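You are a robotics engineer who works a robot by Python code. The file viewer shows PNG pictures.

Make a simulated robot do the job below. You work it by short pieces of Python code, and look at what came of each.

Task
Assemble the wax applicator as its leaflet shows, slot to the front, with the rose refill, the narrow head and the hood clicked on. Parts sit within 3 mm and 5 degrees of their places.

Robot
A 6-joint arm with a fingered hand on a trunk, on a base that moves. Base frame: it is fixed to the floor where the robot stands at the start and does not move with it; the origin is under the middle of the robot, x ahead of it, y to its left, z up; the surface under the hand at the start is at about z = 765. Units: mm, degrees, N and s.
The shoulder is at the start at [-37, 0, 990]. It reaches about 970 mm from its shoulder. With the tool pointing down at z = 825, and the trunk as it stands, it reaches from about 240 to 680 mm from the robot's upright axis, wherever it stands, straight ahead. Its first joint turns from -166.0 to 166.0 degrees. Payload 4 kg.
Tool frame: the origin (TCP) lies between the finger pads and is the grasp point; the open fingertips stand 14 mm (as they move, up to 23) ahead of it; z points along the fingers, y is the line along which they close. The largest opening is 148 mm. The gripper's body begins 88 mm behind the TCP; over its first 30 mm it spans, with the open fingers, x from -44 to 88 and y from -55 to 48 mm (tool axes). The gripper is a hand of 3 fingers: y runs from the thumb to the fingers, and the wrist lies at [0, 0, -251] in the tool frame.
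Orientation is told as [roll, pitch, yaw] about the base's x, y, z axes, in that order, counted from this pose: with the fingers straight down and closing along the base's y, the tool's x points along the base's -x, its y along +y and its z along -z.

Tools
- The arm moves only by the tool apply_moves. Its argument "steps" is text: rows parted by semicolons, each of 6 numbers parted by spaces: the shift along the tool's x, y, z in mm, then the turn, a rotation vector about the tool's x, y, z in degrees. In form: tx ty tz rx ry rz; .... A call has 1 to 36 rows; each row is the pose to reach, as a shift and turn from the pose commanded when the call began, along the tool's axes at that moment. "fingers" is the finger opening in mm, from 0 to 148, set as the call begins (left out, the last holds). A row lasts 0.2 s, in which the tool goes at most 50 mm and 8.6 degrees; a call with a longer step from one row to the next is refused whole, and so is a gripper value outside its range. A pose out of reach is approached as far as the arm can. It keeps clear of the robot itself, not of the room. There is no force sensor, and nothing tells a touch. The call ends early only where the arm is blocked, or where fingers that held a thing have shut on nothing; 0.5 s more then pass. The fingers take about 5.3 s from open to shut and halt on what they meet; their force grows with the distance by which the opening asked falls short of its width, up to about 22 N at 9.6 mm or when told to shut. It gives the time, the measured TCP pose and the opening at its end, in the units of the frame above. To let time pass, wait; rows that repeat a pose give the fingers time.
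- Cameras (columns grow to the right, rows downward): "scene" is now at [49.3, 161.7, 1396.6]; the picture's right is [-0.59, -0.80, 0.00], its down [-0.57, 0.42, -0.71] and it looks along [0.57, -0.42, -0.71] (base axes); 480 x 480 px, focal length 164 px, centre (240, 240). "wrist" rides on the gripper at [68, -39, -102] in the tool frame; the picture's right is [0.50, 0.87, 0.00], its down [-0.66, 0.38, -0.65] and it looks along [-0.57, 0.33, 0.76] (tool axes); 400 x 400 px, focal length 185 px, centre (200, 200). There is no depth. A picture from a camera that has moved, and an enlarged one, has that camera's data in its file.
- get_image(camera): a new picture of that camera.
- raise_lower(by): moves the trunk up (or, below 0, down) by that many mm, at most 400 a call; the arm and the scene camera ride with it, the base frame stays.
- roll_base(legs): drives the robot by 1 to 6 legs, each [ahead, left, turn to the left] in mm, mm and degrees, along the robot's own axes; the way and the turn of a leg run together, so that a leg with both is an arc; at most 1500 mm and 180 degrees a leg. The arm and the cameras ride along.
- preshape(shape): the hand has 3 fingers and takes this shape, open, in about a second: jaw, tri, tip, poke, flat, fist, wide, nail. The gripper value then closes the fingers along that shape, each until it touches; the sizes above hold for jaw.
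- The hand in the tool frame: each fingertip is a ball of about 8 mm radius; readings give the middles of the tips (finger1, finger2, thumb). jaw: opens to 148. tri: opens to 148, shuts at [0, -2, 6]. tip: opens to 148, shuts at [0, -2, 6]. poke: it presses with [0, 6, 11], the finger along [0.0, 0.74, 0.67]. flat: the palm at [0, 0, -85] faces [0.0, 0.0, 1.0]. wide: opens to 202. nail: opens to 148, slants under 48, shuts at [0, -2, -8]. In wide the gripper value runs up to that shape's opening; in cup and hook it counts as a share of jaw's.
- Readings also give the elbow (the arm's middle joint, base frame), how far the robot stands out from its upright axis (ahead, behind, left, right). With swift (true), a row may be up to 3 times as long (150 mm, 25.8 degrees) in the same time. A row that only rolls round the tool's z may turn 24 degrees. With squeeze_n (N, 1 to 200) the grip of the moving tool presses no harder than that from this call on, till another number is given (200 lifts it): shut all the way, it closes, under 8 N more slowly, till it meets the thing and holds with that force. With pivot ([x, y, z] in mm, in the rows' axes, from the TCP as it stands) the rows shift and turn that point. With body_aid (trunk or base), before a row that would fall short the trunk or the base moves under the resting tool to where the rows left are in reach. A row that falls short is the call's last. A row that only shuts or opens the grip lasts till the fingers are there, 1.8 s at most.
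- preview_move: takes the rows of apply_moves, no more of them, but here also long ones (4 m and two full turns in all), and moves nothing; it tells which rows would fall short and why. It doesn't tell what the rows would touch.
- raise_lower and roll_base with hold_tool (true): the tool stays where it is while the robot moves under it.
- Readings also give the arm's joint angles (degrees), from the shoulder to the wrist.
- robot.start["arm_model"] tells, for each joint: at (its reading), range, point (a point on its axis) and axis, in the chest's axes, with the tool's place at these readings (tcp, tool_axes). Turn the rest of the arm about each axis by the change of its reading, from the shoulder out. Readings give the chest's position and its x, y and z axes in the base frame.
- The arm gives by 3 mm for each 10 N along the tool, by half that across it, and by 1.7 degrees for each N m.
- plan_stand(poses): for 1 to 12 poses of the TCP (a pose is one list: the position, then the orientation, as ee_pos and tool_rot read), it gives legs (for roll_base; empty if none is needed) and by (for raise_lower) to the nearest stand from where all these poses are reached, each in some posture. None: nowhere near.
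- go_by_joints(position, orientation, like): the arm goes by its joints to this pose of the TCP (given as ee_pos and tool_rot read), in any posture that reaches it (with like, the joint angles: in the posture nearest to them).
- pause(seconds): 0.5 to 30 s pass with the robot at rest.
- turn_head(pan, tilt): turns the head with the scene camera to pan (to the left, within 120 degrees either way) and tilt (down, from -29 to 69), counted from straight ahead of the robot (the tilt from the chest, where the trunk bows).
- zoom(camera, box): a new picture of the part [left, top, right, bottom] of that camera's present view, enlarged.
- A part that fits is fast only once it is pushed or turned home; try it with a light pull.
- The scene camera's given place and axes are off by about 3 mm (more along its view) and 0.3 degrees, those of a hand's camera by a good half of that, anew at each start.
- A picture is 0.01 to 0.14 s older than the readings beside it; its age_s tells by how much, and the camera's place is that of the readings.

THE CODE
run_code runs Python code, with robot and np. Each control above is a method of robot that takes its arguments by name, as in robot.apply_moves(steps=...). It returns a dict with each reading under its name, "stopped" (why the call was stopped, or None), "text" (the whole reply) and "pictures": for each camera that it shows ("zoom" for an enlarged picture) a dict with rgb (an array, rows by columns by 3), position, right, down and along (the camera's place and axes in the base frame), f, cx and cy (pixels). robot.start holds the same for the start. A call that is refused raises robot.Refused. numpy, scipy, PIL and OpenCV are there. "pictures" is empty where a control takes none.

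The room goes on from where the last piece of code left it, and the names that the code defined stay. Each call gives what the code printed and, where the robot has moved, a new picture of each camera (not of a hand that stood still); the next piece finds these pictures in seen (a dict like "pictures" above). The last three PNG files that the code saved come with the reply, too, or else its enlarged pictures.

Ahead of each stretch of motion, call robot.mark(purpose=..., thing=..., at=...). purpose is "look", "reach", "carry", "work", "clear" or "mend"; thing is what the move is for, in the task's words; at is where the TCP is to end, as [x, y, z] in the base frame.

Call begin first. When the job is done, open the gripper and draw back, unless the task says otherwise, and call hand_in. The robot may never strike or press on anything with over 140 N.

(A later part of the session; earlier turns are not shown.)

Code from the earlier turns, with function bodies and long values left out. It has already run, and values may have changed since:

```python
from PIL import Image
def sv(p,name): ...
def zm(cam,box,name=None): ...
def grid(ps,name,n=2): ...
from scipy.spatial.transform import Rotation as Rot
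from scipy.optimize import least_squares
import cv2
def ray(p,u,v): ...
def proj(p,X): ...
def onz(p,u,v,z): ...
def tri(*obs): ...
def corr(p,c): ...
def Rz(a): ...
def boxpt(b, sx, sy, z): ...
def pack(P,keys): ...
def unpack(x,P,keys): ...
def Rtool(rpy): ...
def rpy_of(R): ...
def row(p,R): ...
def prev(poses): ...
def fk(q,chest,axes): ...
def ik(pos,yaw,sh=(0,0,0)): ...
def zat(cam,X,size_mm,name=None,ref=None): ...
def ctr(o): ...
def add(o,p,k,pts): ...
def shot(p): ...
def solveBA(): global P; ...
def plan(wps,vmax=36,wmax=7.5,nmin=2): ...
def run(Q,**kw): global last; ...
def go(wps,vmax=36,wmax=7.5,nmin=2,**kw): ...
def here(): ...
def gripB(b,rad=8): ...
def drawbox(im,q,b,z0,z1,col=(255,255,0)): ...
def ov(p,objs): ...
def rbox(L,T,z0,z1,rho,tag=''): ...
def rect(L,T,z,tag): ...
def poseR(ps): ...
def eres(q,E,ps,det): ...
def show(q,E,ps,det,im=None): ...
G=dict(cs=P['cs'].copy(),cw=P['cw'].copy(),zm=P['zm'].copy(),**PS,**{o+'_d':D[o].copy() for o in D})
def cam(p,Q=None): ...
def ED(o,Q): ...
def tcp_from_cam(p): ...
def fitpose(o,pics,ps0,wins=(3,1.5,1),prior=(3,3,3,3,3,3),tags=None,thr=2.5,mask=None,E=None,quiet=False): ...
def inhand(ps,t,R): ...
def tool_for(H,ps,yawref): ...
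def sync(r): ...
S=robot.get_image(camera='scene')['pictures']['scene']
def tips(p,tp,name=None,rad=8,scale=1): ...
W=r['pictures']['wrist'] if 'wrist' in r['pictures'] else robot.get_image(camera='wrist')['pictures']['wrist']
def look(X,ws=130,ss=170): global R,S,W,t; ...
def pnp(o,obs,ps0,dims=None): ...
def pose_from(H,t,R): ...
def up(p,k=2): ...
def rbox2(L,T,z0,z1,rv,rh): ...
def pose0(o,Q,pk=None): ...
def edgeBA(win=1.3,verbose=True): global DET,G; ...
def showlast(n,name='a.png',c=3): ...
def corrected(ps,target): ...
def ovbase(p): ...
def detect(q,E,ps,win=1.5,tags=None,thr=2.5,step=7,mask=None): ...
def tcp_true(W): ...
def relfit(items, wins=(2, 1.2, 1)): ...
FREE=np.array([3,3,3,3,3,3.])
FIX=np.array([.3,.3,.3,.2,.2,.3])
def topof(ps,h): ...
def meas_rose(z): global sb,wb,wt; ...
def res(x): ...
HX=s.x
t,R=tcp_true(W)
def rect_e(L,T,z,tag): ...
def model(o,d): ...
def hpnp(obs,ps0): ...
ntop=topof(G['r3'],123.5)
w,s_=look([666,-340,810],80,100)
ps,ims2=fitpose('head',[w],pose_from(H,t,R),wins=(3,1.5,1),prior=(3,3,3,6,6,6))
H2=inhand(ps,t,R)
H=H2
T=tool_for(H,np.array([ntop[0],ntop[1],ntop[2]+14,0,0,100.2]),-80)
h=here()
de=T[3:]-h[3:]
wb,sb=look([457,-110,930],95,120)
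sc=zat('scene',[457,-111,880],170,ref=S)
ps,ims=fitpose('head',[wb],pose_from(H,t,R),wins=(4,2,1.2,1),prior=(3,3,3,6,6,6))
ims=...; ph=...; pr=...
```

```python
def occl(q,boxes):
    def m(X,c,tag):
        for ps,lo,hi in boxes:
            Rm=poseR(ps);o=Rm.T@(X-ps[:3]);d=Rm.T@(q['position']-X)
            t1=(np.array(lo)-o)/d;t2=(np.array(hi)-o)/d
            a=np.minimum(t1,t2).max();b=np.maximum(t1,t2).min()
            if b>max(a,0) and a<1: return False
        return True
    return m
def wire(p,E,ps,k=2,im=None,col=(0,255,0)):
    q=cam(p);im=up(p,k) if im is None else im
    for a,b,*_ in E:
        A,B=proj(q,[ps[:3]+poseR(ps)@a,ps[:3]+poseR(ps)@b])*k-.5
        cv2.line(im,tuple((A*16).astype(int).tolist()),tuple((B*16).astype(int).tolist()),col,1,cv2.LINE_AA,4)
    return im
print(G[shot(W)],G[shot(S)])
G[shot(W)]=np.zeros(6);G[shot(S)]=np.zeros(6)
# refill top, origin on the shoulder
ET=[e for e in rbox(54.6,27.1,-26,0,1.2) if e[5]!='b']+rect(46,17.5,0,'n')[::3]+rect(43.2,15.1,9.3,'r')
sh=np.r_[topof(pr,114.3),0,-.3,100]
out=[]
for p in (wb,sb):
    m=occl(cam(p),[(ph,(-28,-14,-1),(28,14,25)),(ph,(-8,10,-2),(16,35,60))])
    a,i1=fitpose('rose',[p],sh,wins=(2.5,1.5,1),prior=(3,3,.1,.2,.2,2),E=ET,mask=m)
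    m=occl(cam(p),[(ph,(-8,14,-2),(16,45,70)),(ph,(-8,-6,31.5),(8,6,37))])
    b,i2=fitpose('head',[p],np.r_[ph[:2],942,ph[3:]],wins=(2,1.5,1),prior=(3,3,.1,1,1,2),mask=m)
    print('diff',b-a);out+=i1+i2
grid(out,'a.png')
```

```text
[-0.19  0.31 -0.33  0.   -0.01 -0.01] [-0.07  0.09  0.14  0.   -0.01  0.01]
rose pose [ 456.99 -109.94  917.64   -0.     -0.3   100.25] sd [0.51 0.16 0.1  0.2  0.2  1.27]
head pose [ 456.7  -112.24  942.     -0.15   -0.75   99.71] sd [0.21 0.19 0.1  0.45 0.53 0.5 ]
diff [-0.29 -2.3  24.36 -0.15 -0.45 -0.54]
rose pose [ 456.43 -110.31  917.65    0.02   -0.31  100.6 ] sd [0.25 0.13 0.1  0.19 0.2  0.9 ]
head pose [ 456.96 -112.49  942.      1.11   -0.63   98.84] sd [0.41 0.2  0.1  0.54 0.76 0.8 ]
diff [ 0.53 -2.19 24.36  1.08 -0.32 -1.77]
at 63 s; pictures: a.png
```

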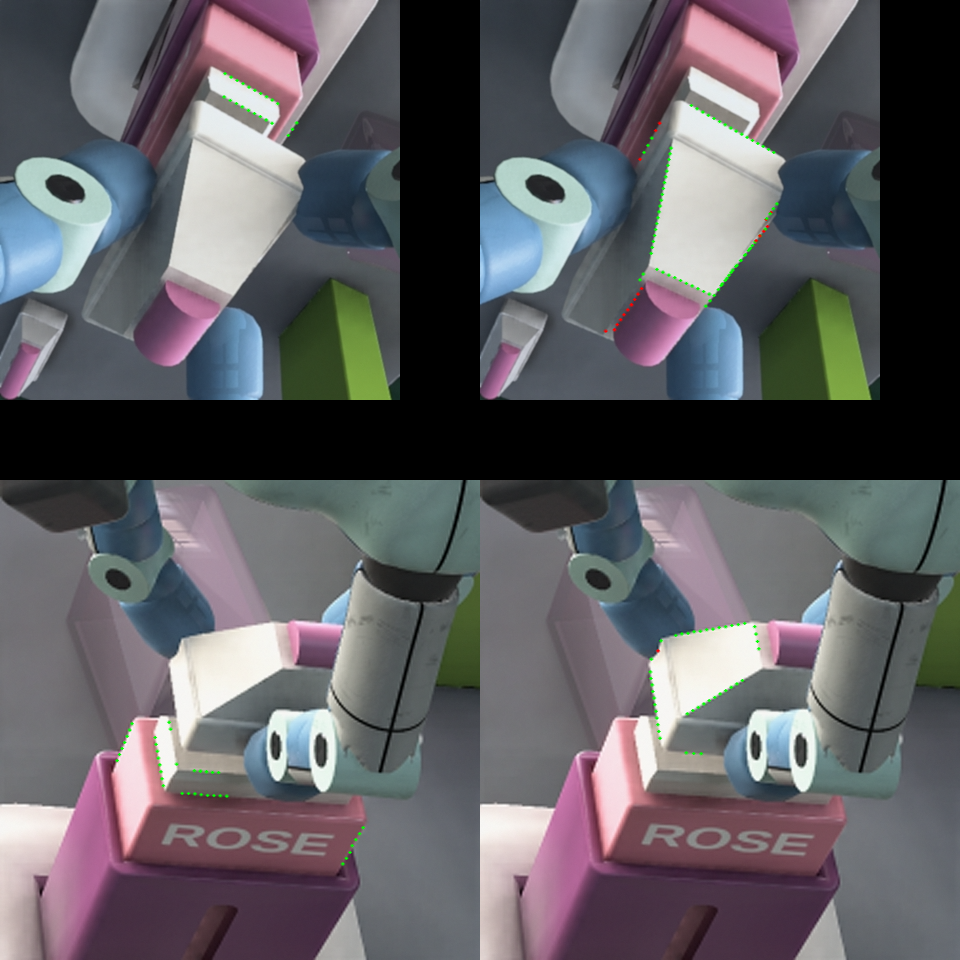

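```python
cur=np.array([456.9,-112.35,942,.3,-.7,99.3]);tg=np.array([456.4,-110.15,929.5,0,-.2,100.2])
r=go([corrected(cur,tg)],nmin=4)
wb,sb=look([457,-105,925],85,110)
out=[]
def headcheck(z,prz=.3):
    out=[]
    for p in (wb,sb):
        ph=np.r_[tg[:2],z,tg[3:]]
        m=occl(cam(p),[(ph,(-8,14,-2),(16,45,70)),(ph,(-8,-6,31.5),(8,6,37))])
        b,i2=fitpose('head',[p],ph,wins=(2.5,1.5,1),prior=(3,3,prz,1,1,2),mask=m)
        im=wire(p,rect(54.6,27.1,0,'')+rect(46,17.5,0,''),np.r_[456.4,-110.15,917.65,0,-.3,100.2],im=up(i2[0]),col=(0,255,255))
        im=wire(p,rect(53.6,25.7,0,''),np.r_[b[:2],917.65,b[3:]],im=im,col=(255,255,0));out.append(im)
    grid(out,'a.png')
headcheck(t[2]-12.7)
```

```text
rows 4 stopped None | cmd [ 463.44 -101.63  941.59   -2.43   -0.44  -79.99] | is [462.6, -102.5, 941.5] [-2.5, -0.2, -80.1] | open 35.5 [[19.0, 12.3, 5.5], [-25.5, 13.6, 5.2], [-0.1, -24.9, 5.2]] | q [-18.3, 5.4, 0.0, 104.6, -3.9, 61.5, 10.1] | chest [4.7, -229.6, 995.7]
tcp by camera [ 462.82 -103.28  943.31] [ -2.4   -0.22 -80.1 ]
head pose [ 456.8  -109.21  930.54   -0.36   -0.61  100.05] sd [0.25 0.18 0.27 0.39 0.5  0.51]
head pose [ 455.5  -108.53  930.6     0.51    0.18   99.32] sd [0.42 0.19 0.3  0.46 0.69 0.75]
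at 64 s; pictures: scene, wrist, a.png
```

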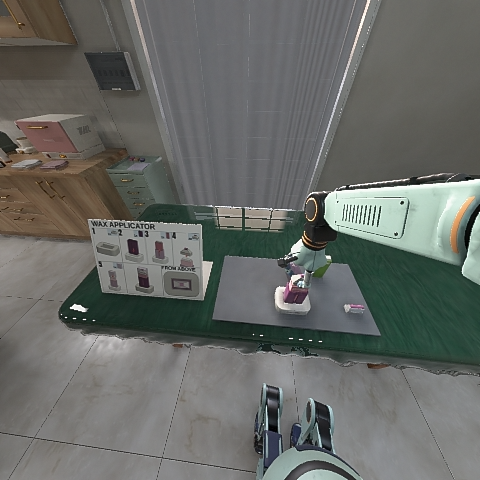

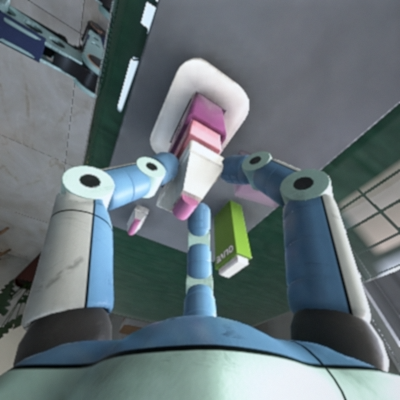

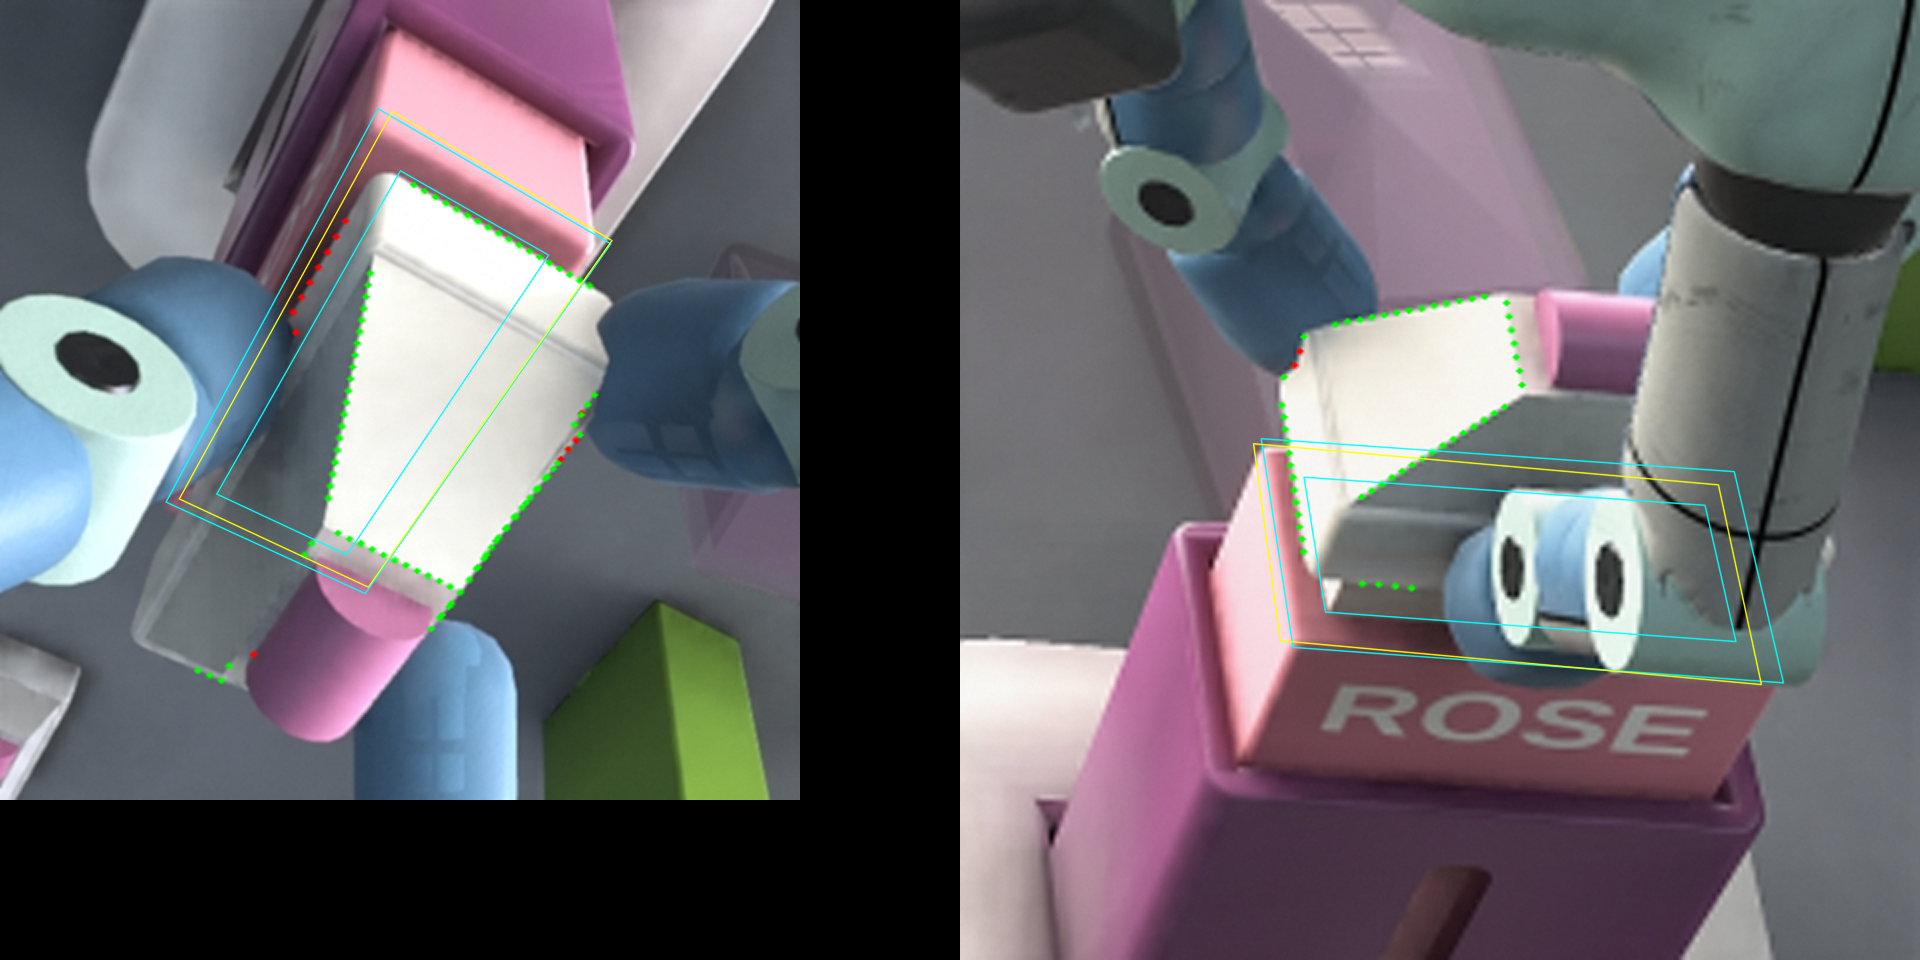

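```python
h=here()
r=go([h+[-.4,-.7,-2.5,0,0,.2],h+[-.4,-.7,-12.5,0,0,.2]],vmax=4)
wb,sb=look([457,-105,920],85,110)
headcheck(t[2]-12.7,1.5)
```

```text
rows 5 stopped None | cmd [ 463.04 -102.33  929.09   -2.43   -0.44  -79.79] | is [462.2, -103.5, 931.1] [-2.5, -0.2, -80.1] | open 36.2 [[19.0, 12.3, 5.5], [-27.0, 12.9, 3.9], [-0.1, -24.9, 5.2]] | q [-18.3, 6.0, 0.0, 105.5, -4.0, 60.1, 10.2] | chest [4.1, -229.7, 995.7]
tcp by camera [ 462.06 -102.37  933.49] [ -2.45  -0.23 -80.17]
head pose [ 455.88 -108.04  922.74    0.45    0.15  100.44] sd [0.36 0.26 0.73 0.68 0.43 0.51]
head pose [ 455.92 -109.73  920.52   -0.82    0.23   99.42] sd [0.99 0.29 1.35 0.63 0.78 0.77]
at 65 s; pictures: scene, wrist, a.png
```

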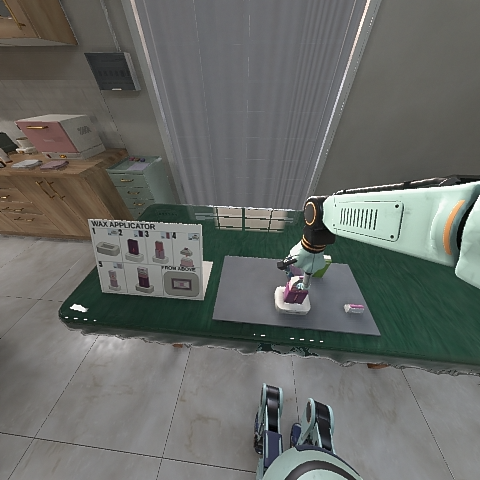

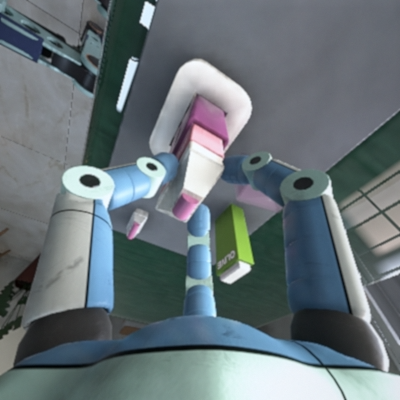

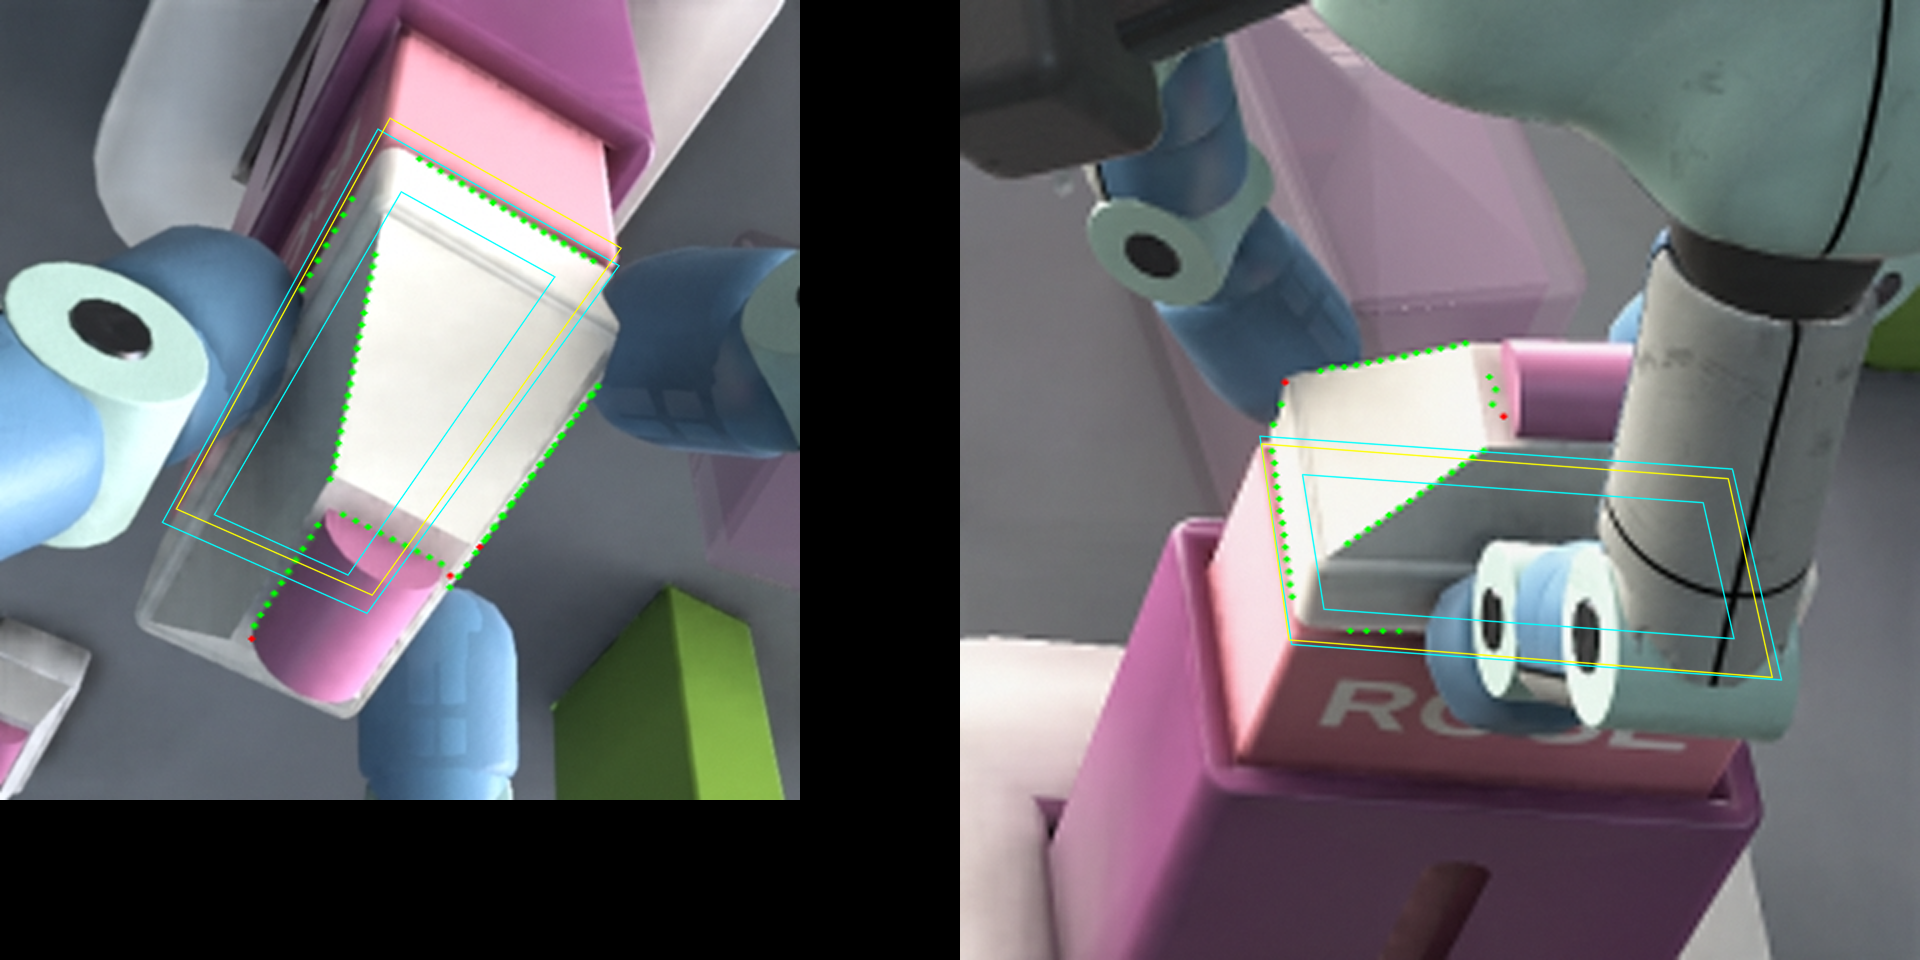

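```python
ref1=sb;refw=wb
robot.mark(purpose='work',thing='narrow head',at=[462,-103,930])
h=here()
r=run([h+[0,0,-1,0,0,0],h+[0,0,-2,0,0,0],h+[0,0,-3.3,0,0,0],h+[0,0,-4.5,0,0,0]],fingers=0,squeeze_n=13)
wb,sb=look([457,-105,920],85,110)
grid([up(ref1),up(sb)],'a.png');grid([up(refw),up(wb)],'b.png');print(ref1['cx'],sb['cx'],ref1['cy'],sb['cy'],ref1['position'],sb['position'])
```

```text
rows 4 stopped None | cmd [ 463.04 -102.33  924.59   -2.43   -0.44  -79.79] | is [460.9, -103.9, 927.4] [-2.5, -0.2, -80.1] | open 37.2 [[13.5, 12.5, 3.1], [-18.8, 14.0, 2.0], [0.1, -24.3, 4.9]] | q [-18.2, 6.2, 0.0, 105.9, -4.0, 59.5, 10.2] | chest [4.0, -229.8, 995.7]
tcp by camera [ 460.34 -103.47  929.02] [ -2.51  -0.2  -80.08]
-564.7 -564.7 -338.8 -338.8 [ 132.9    1.7 1396.9] [ 132.7    1.6 1396.9]
at 66 s; pictures: scene, wrist, a.png, b.png
```

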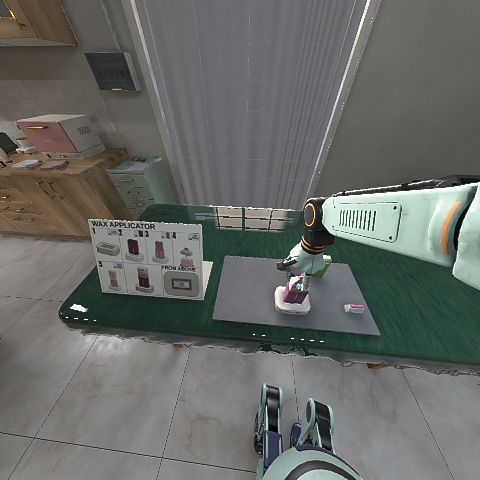

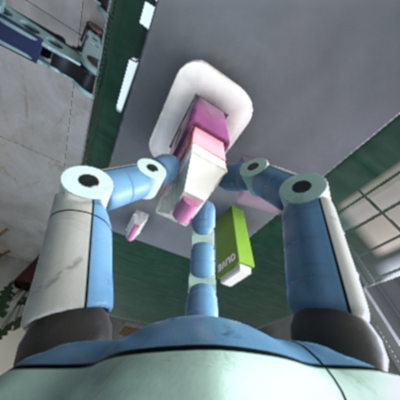

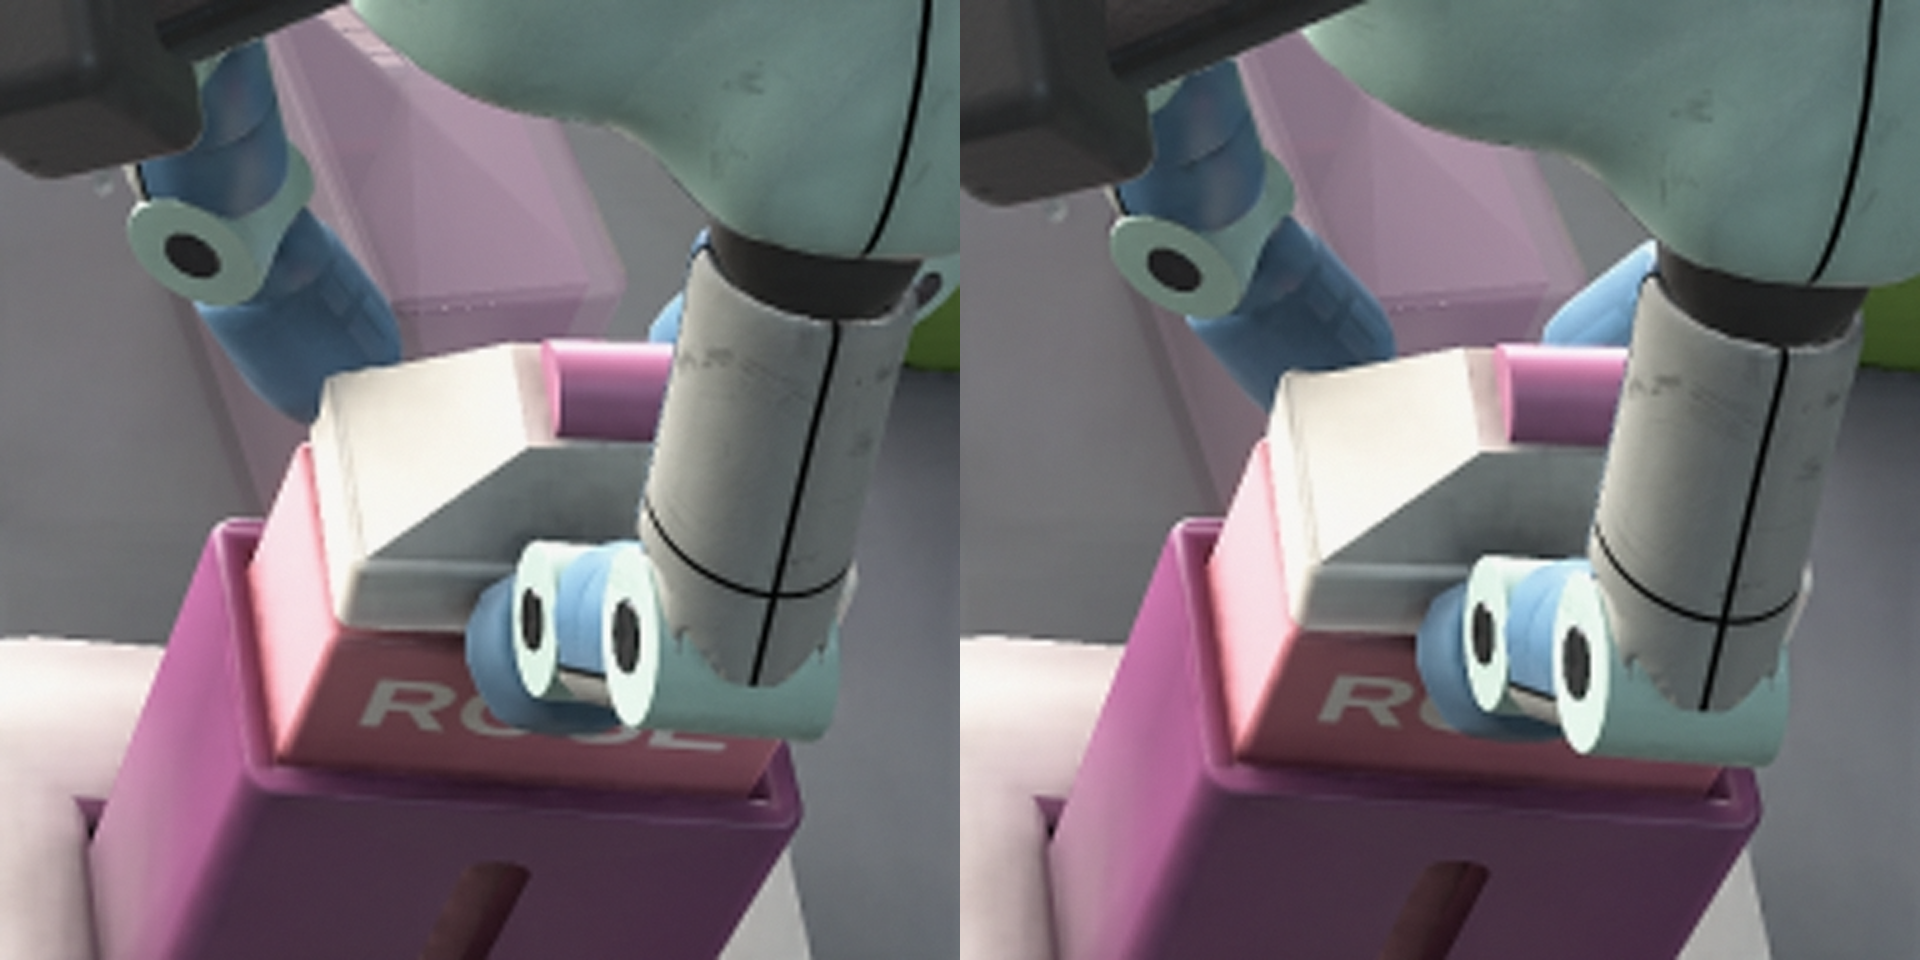

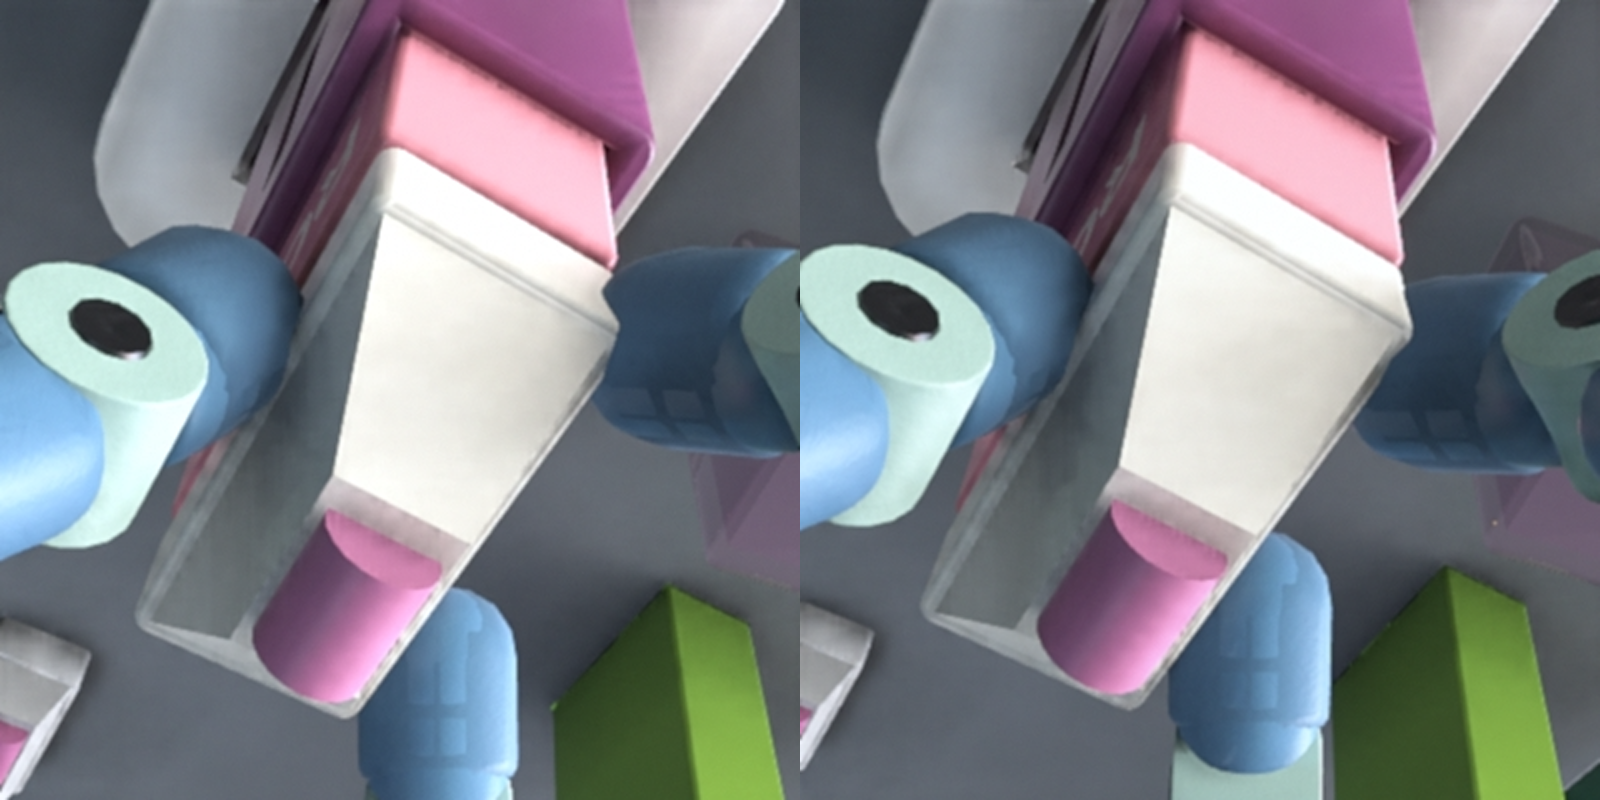

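```python
ph=hpnp([(wb,1,1,0,191,69),(wb,1,-1,0,302,131),(wb,1,1,3,186.5,103),(wb,1,1,2,161,233),(wb,1,-1,2,228.5,267),(wb,-1,1,1,59,306),(wb,-1,-1,1,168,357),(wb,1,-1,1,309,166),(sb,1,1,0,169,315),(sb,1,1,3,181,281),(sb,1,1,2,259.5,225.5),(sb,1,-1,2,251,174),(sb,1,-1,1,162,186)],np.array([456.4,-110,918,0,0,100]))
m=occl(cam(wb),[(ph,(-8,14,-2),(16,45,70)),(ph,(-8,-6,31.5),(8,6,37))])
wl=zat('wrist',[457,-100,870],130,ref=W)
(ph,p2),ims=relfit([('head',[wb],ph,FREE,m,2.5),('sl',[wb,wl,sb],G['s2'],FIX,815,2.5)],wins=(1.2,1));grid(ims,'a.png',3)
for p,pts in[(wb,[(196.5,14),(293,69)]),(sb,[(138,379),(124,285)])]:
    print([poseR(ph).T@(onz(cam(p),u,v,889.5)-ph[:3]) for u,v in pts])
```

```text
pnp [ 455.64 -109.92  921.11   -4.86   -2.86   99.41] [-0.2 -0.3  0.4  0.8  0.2 -0.2  0.2  0.6  0.4  0.8  0.   0.5 -0.1  0.   0.4  0.  -0.6  0.8 -0.4  0.7  0.2  0.3  0.2  0.2 -0.2  0.3]
head [ 455.01 -109.77  921.69   -6.46   -2.39  100.75] sd [0.62 0.46 1.19 0.9  0.61 0.66]
sl [ 457.94 -110.36  789.53    0.15   -0.02  -80.4 ] sd [0.27 0.26 0.27 0.13 0.15 0.24]
[array([ 30.33,  13.07, -28.55]), array([ 30.59, -11.95, -29.02])]
[array([ 30.74,  11.84, -28.52]), array([ 30.74, -13.05, -29.03])]
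at 66 s; pictures: a.png
```

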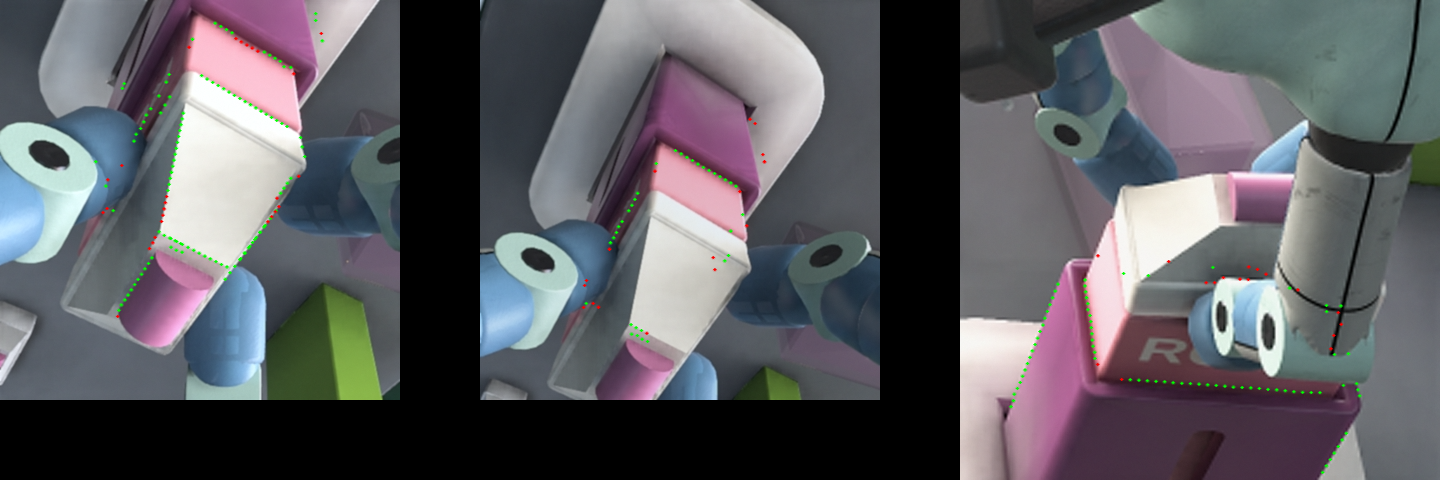

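```python
a=zat('wrist',[447,-135,922],45,ref=W);b=zat('scene',[455,-130,922],75,ref=S)
def enh(p,g=.6): return (255*(np.asarray(p['rgb'])/255.)**g).astype(np.uint8)
shp=np.r_[456.4,-110.15,917.65,0,-.3,100.2]
im=wire(a,rect(54.6,27.1,0,''),shp,col=(0,255,255));im=wire(a,rect(53.6,25.7,0,'')+rect(53.6,25.7,13.9,''),ph,im=im,col=(255,255,0))
grid([up(enh(a)),im],'a.png');Image.fromarray(up(enh(b))).save('b.png')
```

```text
at 66 s; pictures: a.png, b.png
```

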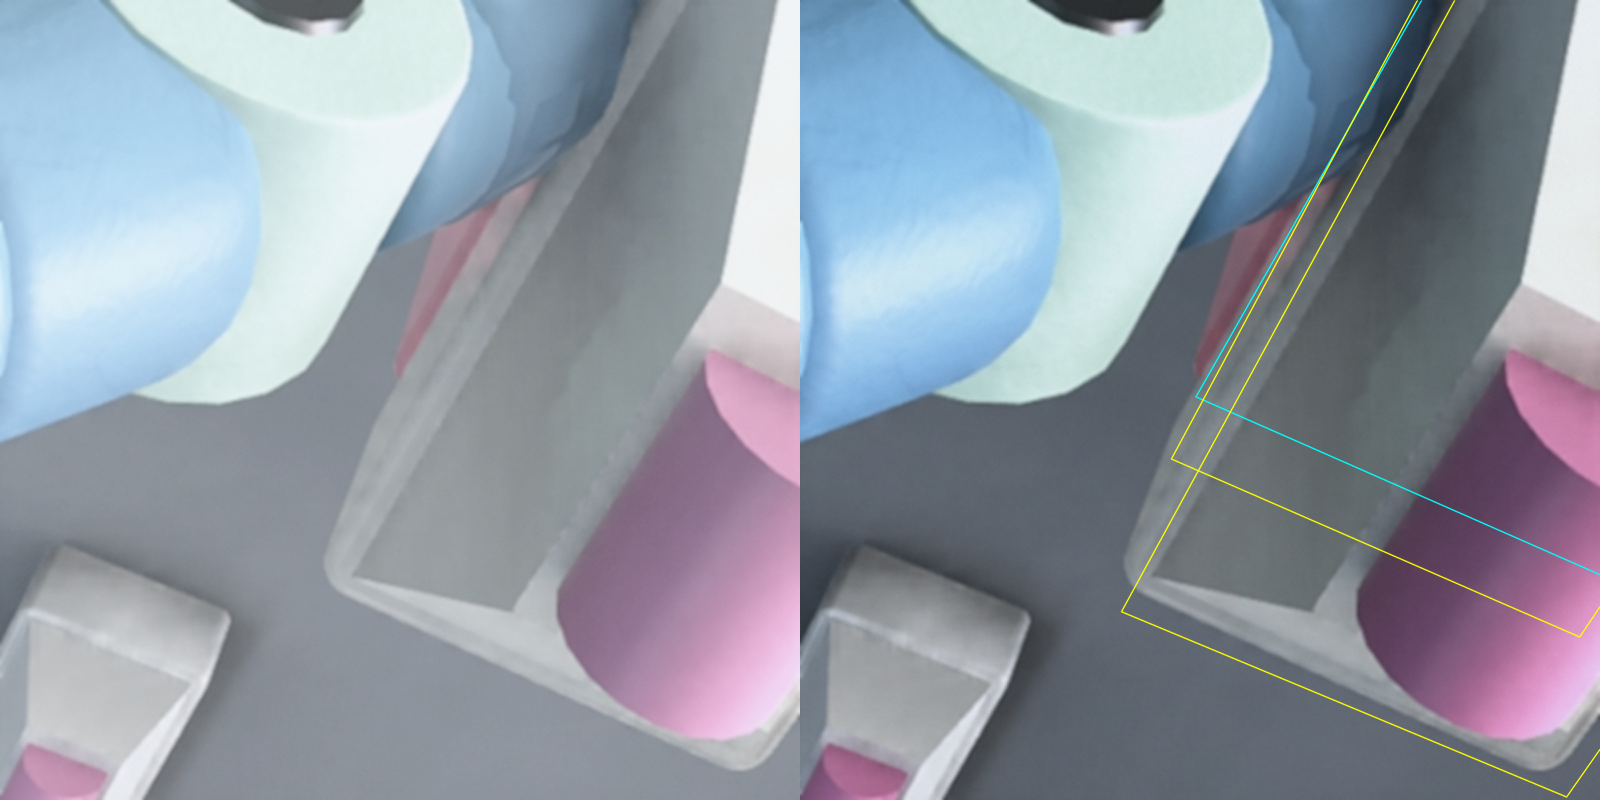

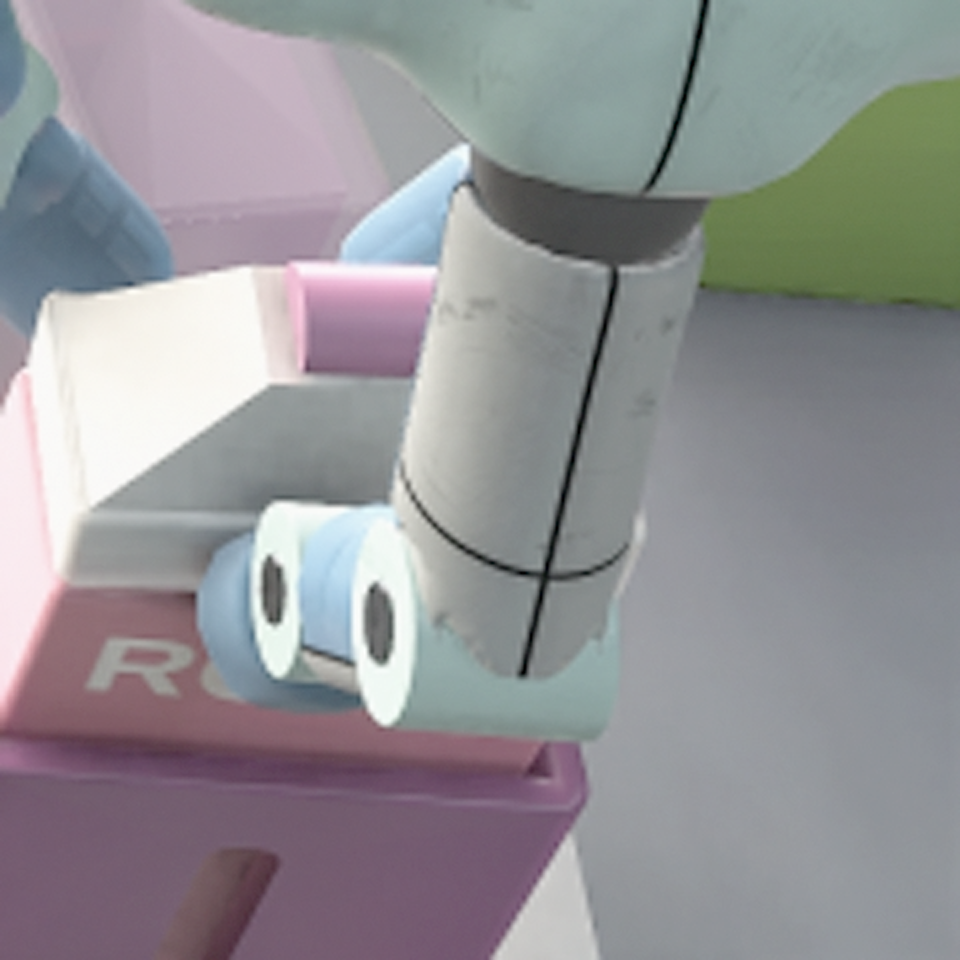

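```python
def about(piv,rx,ry,d,base=None):
    h=here() if base is None else base;dR=Rz(10)@Rot.from_euler('xy',[rx,ry],degrees=True).as_matrix()@Rz(-10)
    e=rpy_of(dR@Rtool(h[3:]));e[2]=(e[2]-h[5]+180)%360-180+h[5]
    return np.r_[piv+dR@(h[:3]-piv)+Rz(10)@d,e]
piv=np.array([452,-86,919.])
ref1=sb;refw=wb
r=run([about(piv,.5,0,[.3,-.7,2]),about(piv,1.5,0,[.6,-1.4,3]),about(piv,2.5,0,[.6,-1.6,2]),about(piv,3,0,[.6,-1.6,.5]),about(piv,3,0,[.6,-1.5,-1]),about(piv,3,0,[.6,-1.3,-2.5])])
wb,sb=look([457,-105,920],85,110)
grid([up(ref1),up(sb)],'a.png');grid([up(refw),up(wb)],'b.png')
```

```text
rows 6 stopped None | cmd [ 463.9  -103.77  921.14   -2.41    2.56  -79.79] | is [462.6, -104.0, 928.6] [-2.3, 2.4, -80.3] | open 36.3 [[12.6, 13.0, 3.2], [-17.9, 12.8, 1.8], [0.1, -24.3, 4.9]] | q [-16.4, 6.3, 0.0, 105.9, -0.7, 58.9, 6.7] | chest [3.9, -229.1, 994.9]
tcp by camera [ 463.01 -104.3   927.  ] [ -2.46   2.36 -80.29]
at 67 s; pictures: scene, wrist, a.png, b.png
```

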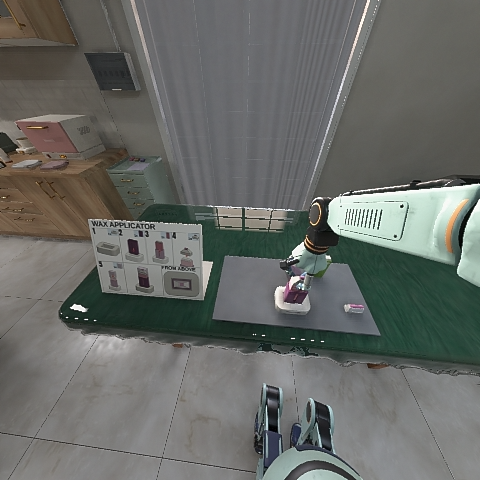

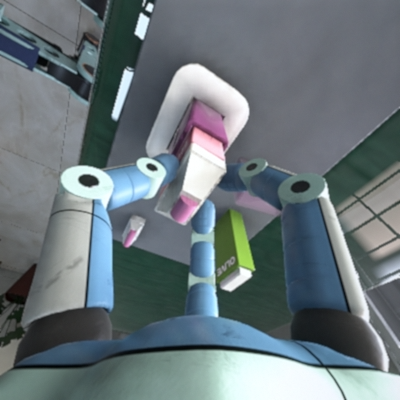

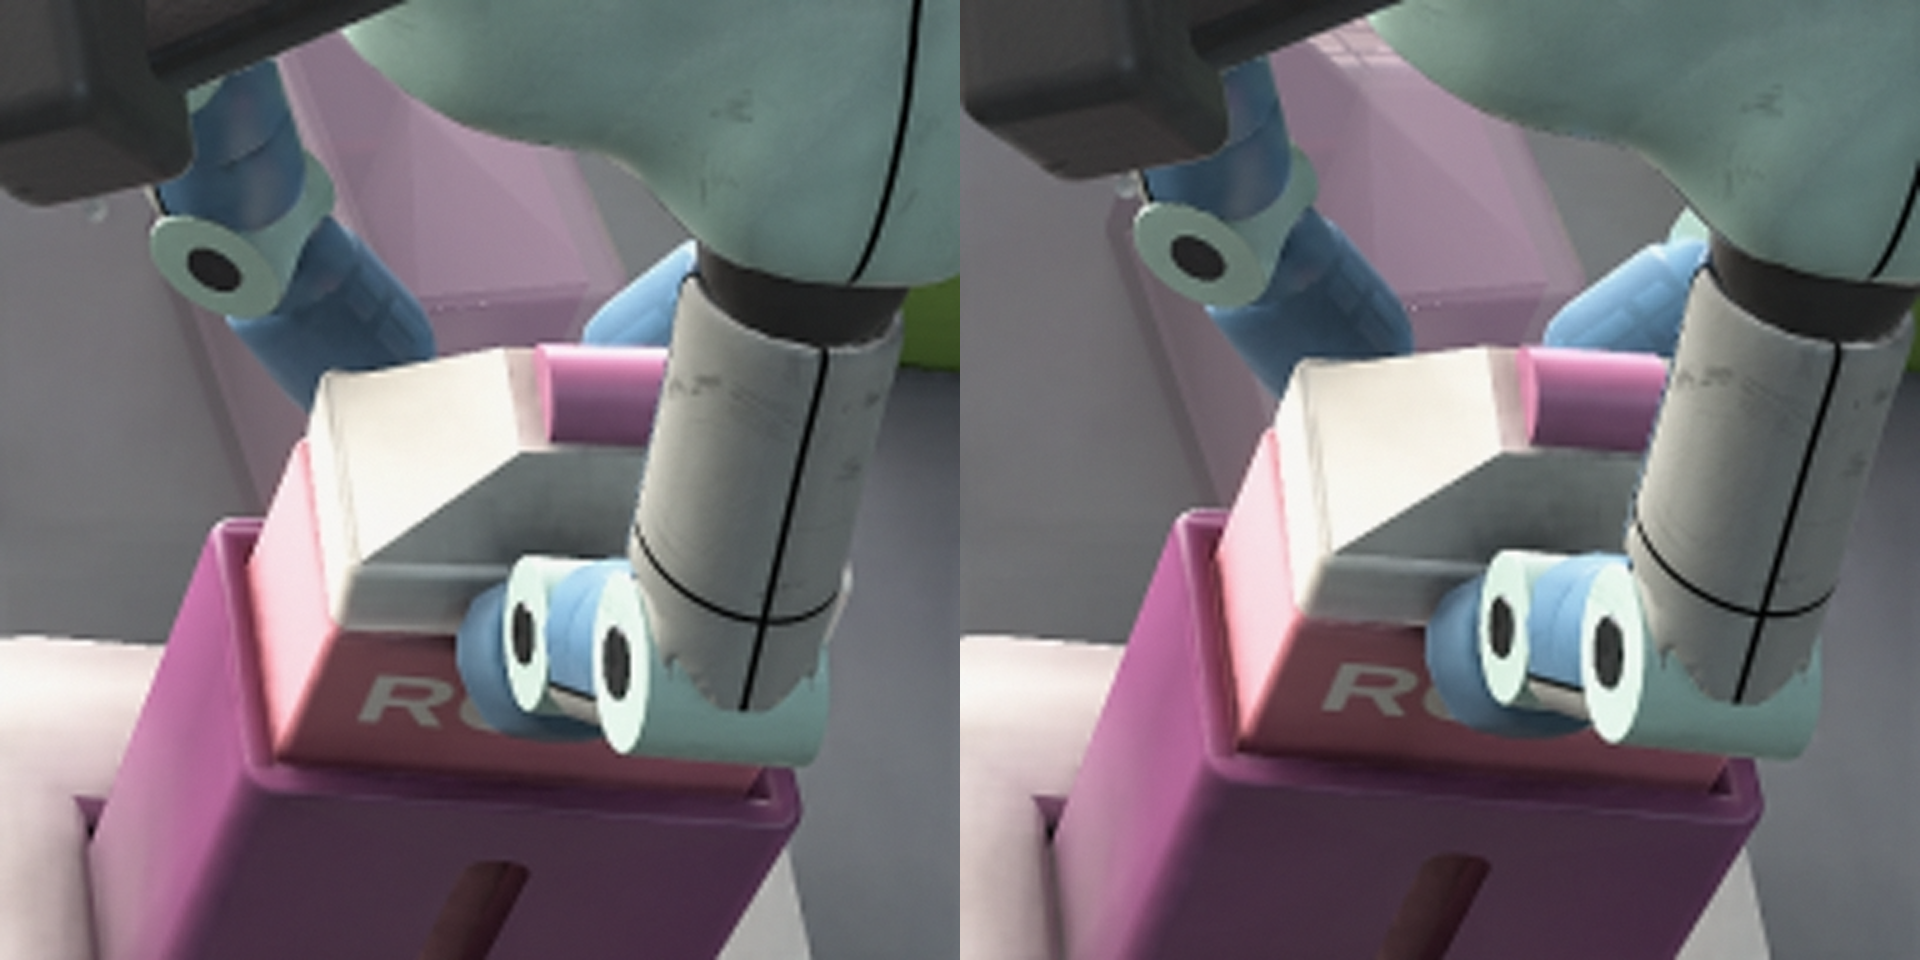

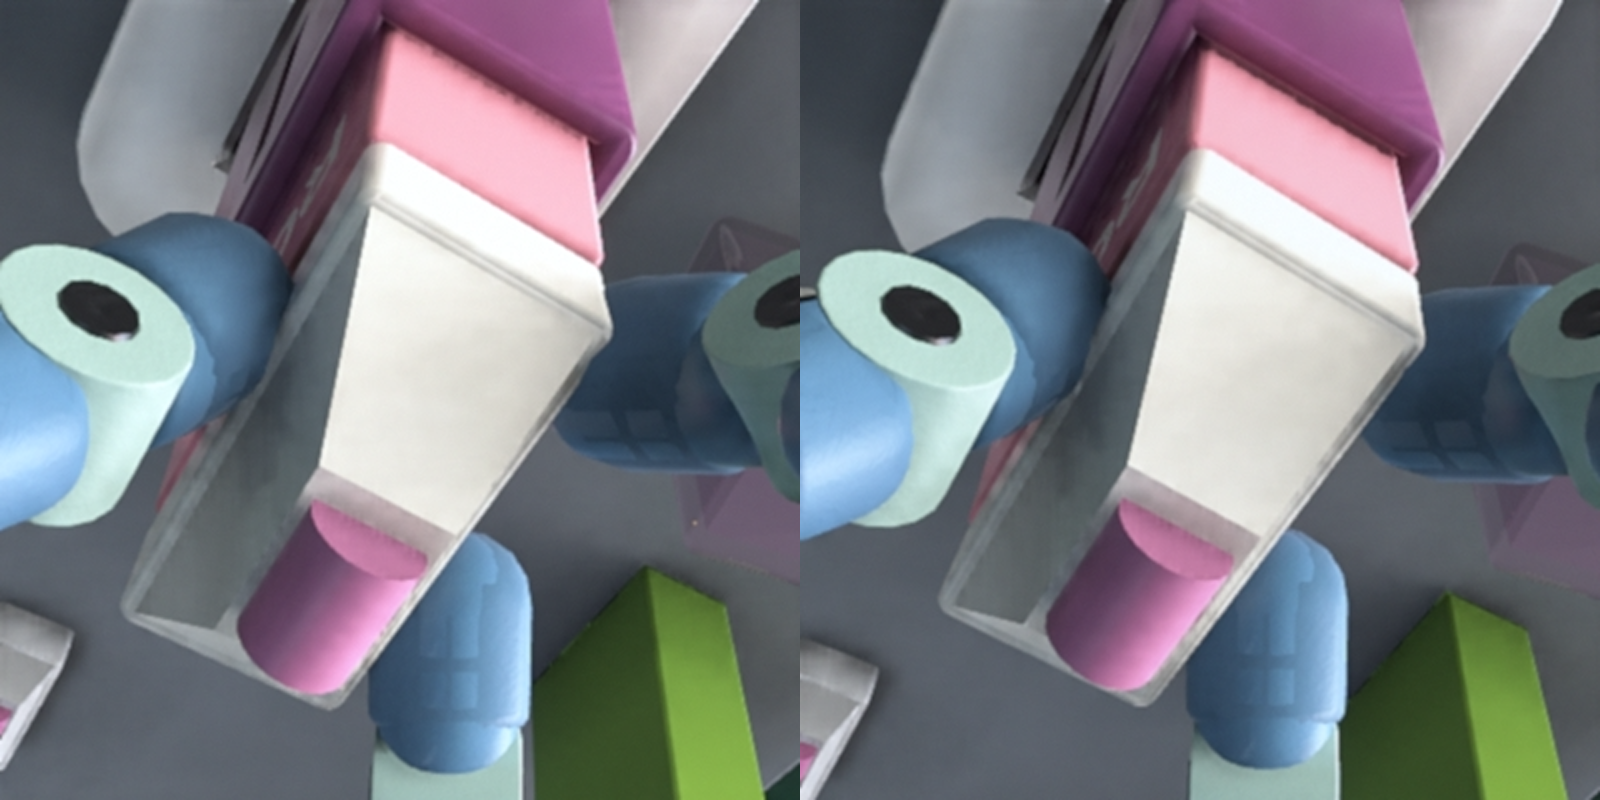

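```python
ph=hpnp([(wb,1,1,0,198,72),(wb,1,-1,0,308.5,137),(wb,1,1,3,193,103.5),(wb,1,1,2,163.5,232.5),(wb,1,-1,2,231,268.5),(wb,-1,1,1,68,302),(wb,-1,-1,1,171,356),(wb,1,-1,1,314.5,171),(sb,1,1,0,170,307),(sb,1,1,3,186.5,276),(sb,1,1,2,273.5,225.5),(sb,1,-1,2,263,172.5),(sb,1,-1,1,169.5,179)],np.array([456.4,-110,918,0,0,100]))
m=occl(cam(wb),[(ph,(-8,14,-2),(16,45,70)),(ph,(-8,-6,31.5),(8,6,37))])
sc=zat('scene',[457,-111,870],160,ref=S)
(ph,p2),ims=relfit([('head',[wb,sb],ph,FREE,0,2.5),('sl',[wb,sb,sc],G['s2'],FIX*[1,1,1,4,4,2],815,2.5)],wins=(1.5,1.2,1));grid(ims,'a.png',3);print(topof(p2,101.25))
```

```text
pnp [ 457.41 -110.35  918.89   -0.49   -3.29   98.49] [ 0.1 -0.2  0.4  0.7  0.   0.5  0.   1.2  0.1  1.2 -0.3  0.6  0.2 -0.2  0.1  0.3 -0.9  1.  -0.6  0.6 -0.6  0.3  0.1  0.4 -0.4  0.5]
head [ 457.03 -110.04  920.11    0.33   -2.29   99.19] sd [0.42 0.32 0.42 0.47 0.34 0.25]
sl [ 457.85 -110.25  789.37    0.75    0.77  -80.26] sd [0.28 0.26 0.27 0.14 0.24 0.29]
[ 459.2  -111.58  890.6 ]
at 67 s; pictures: a.png
```

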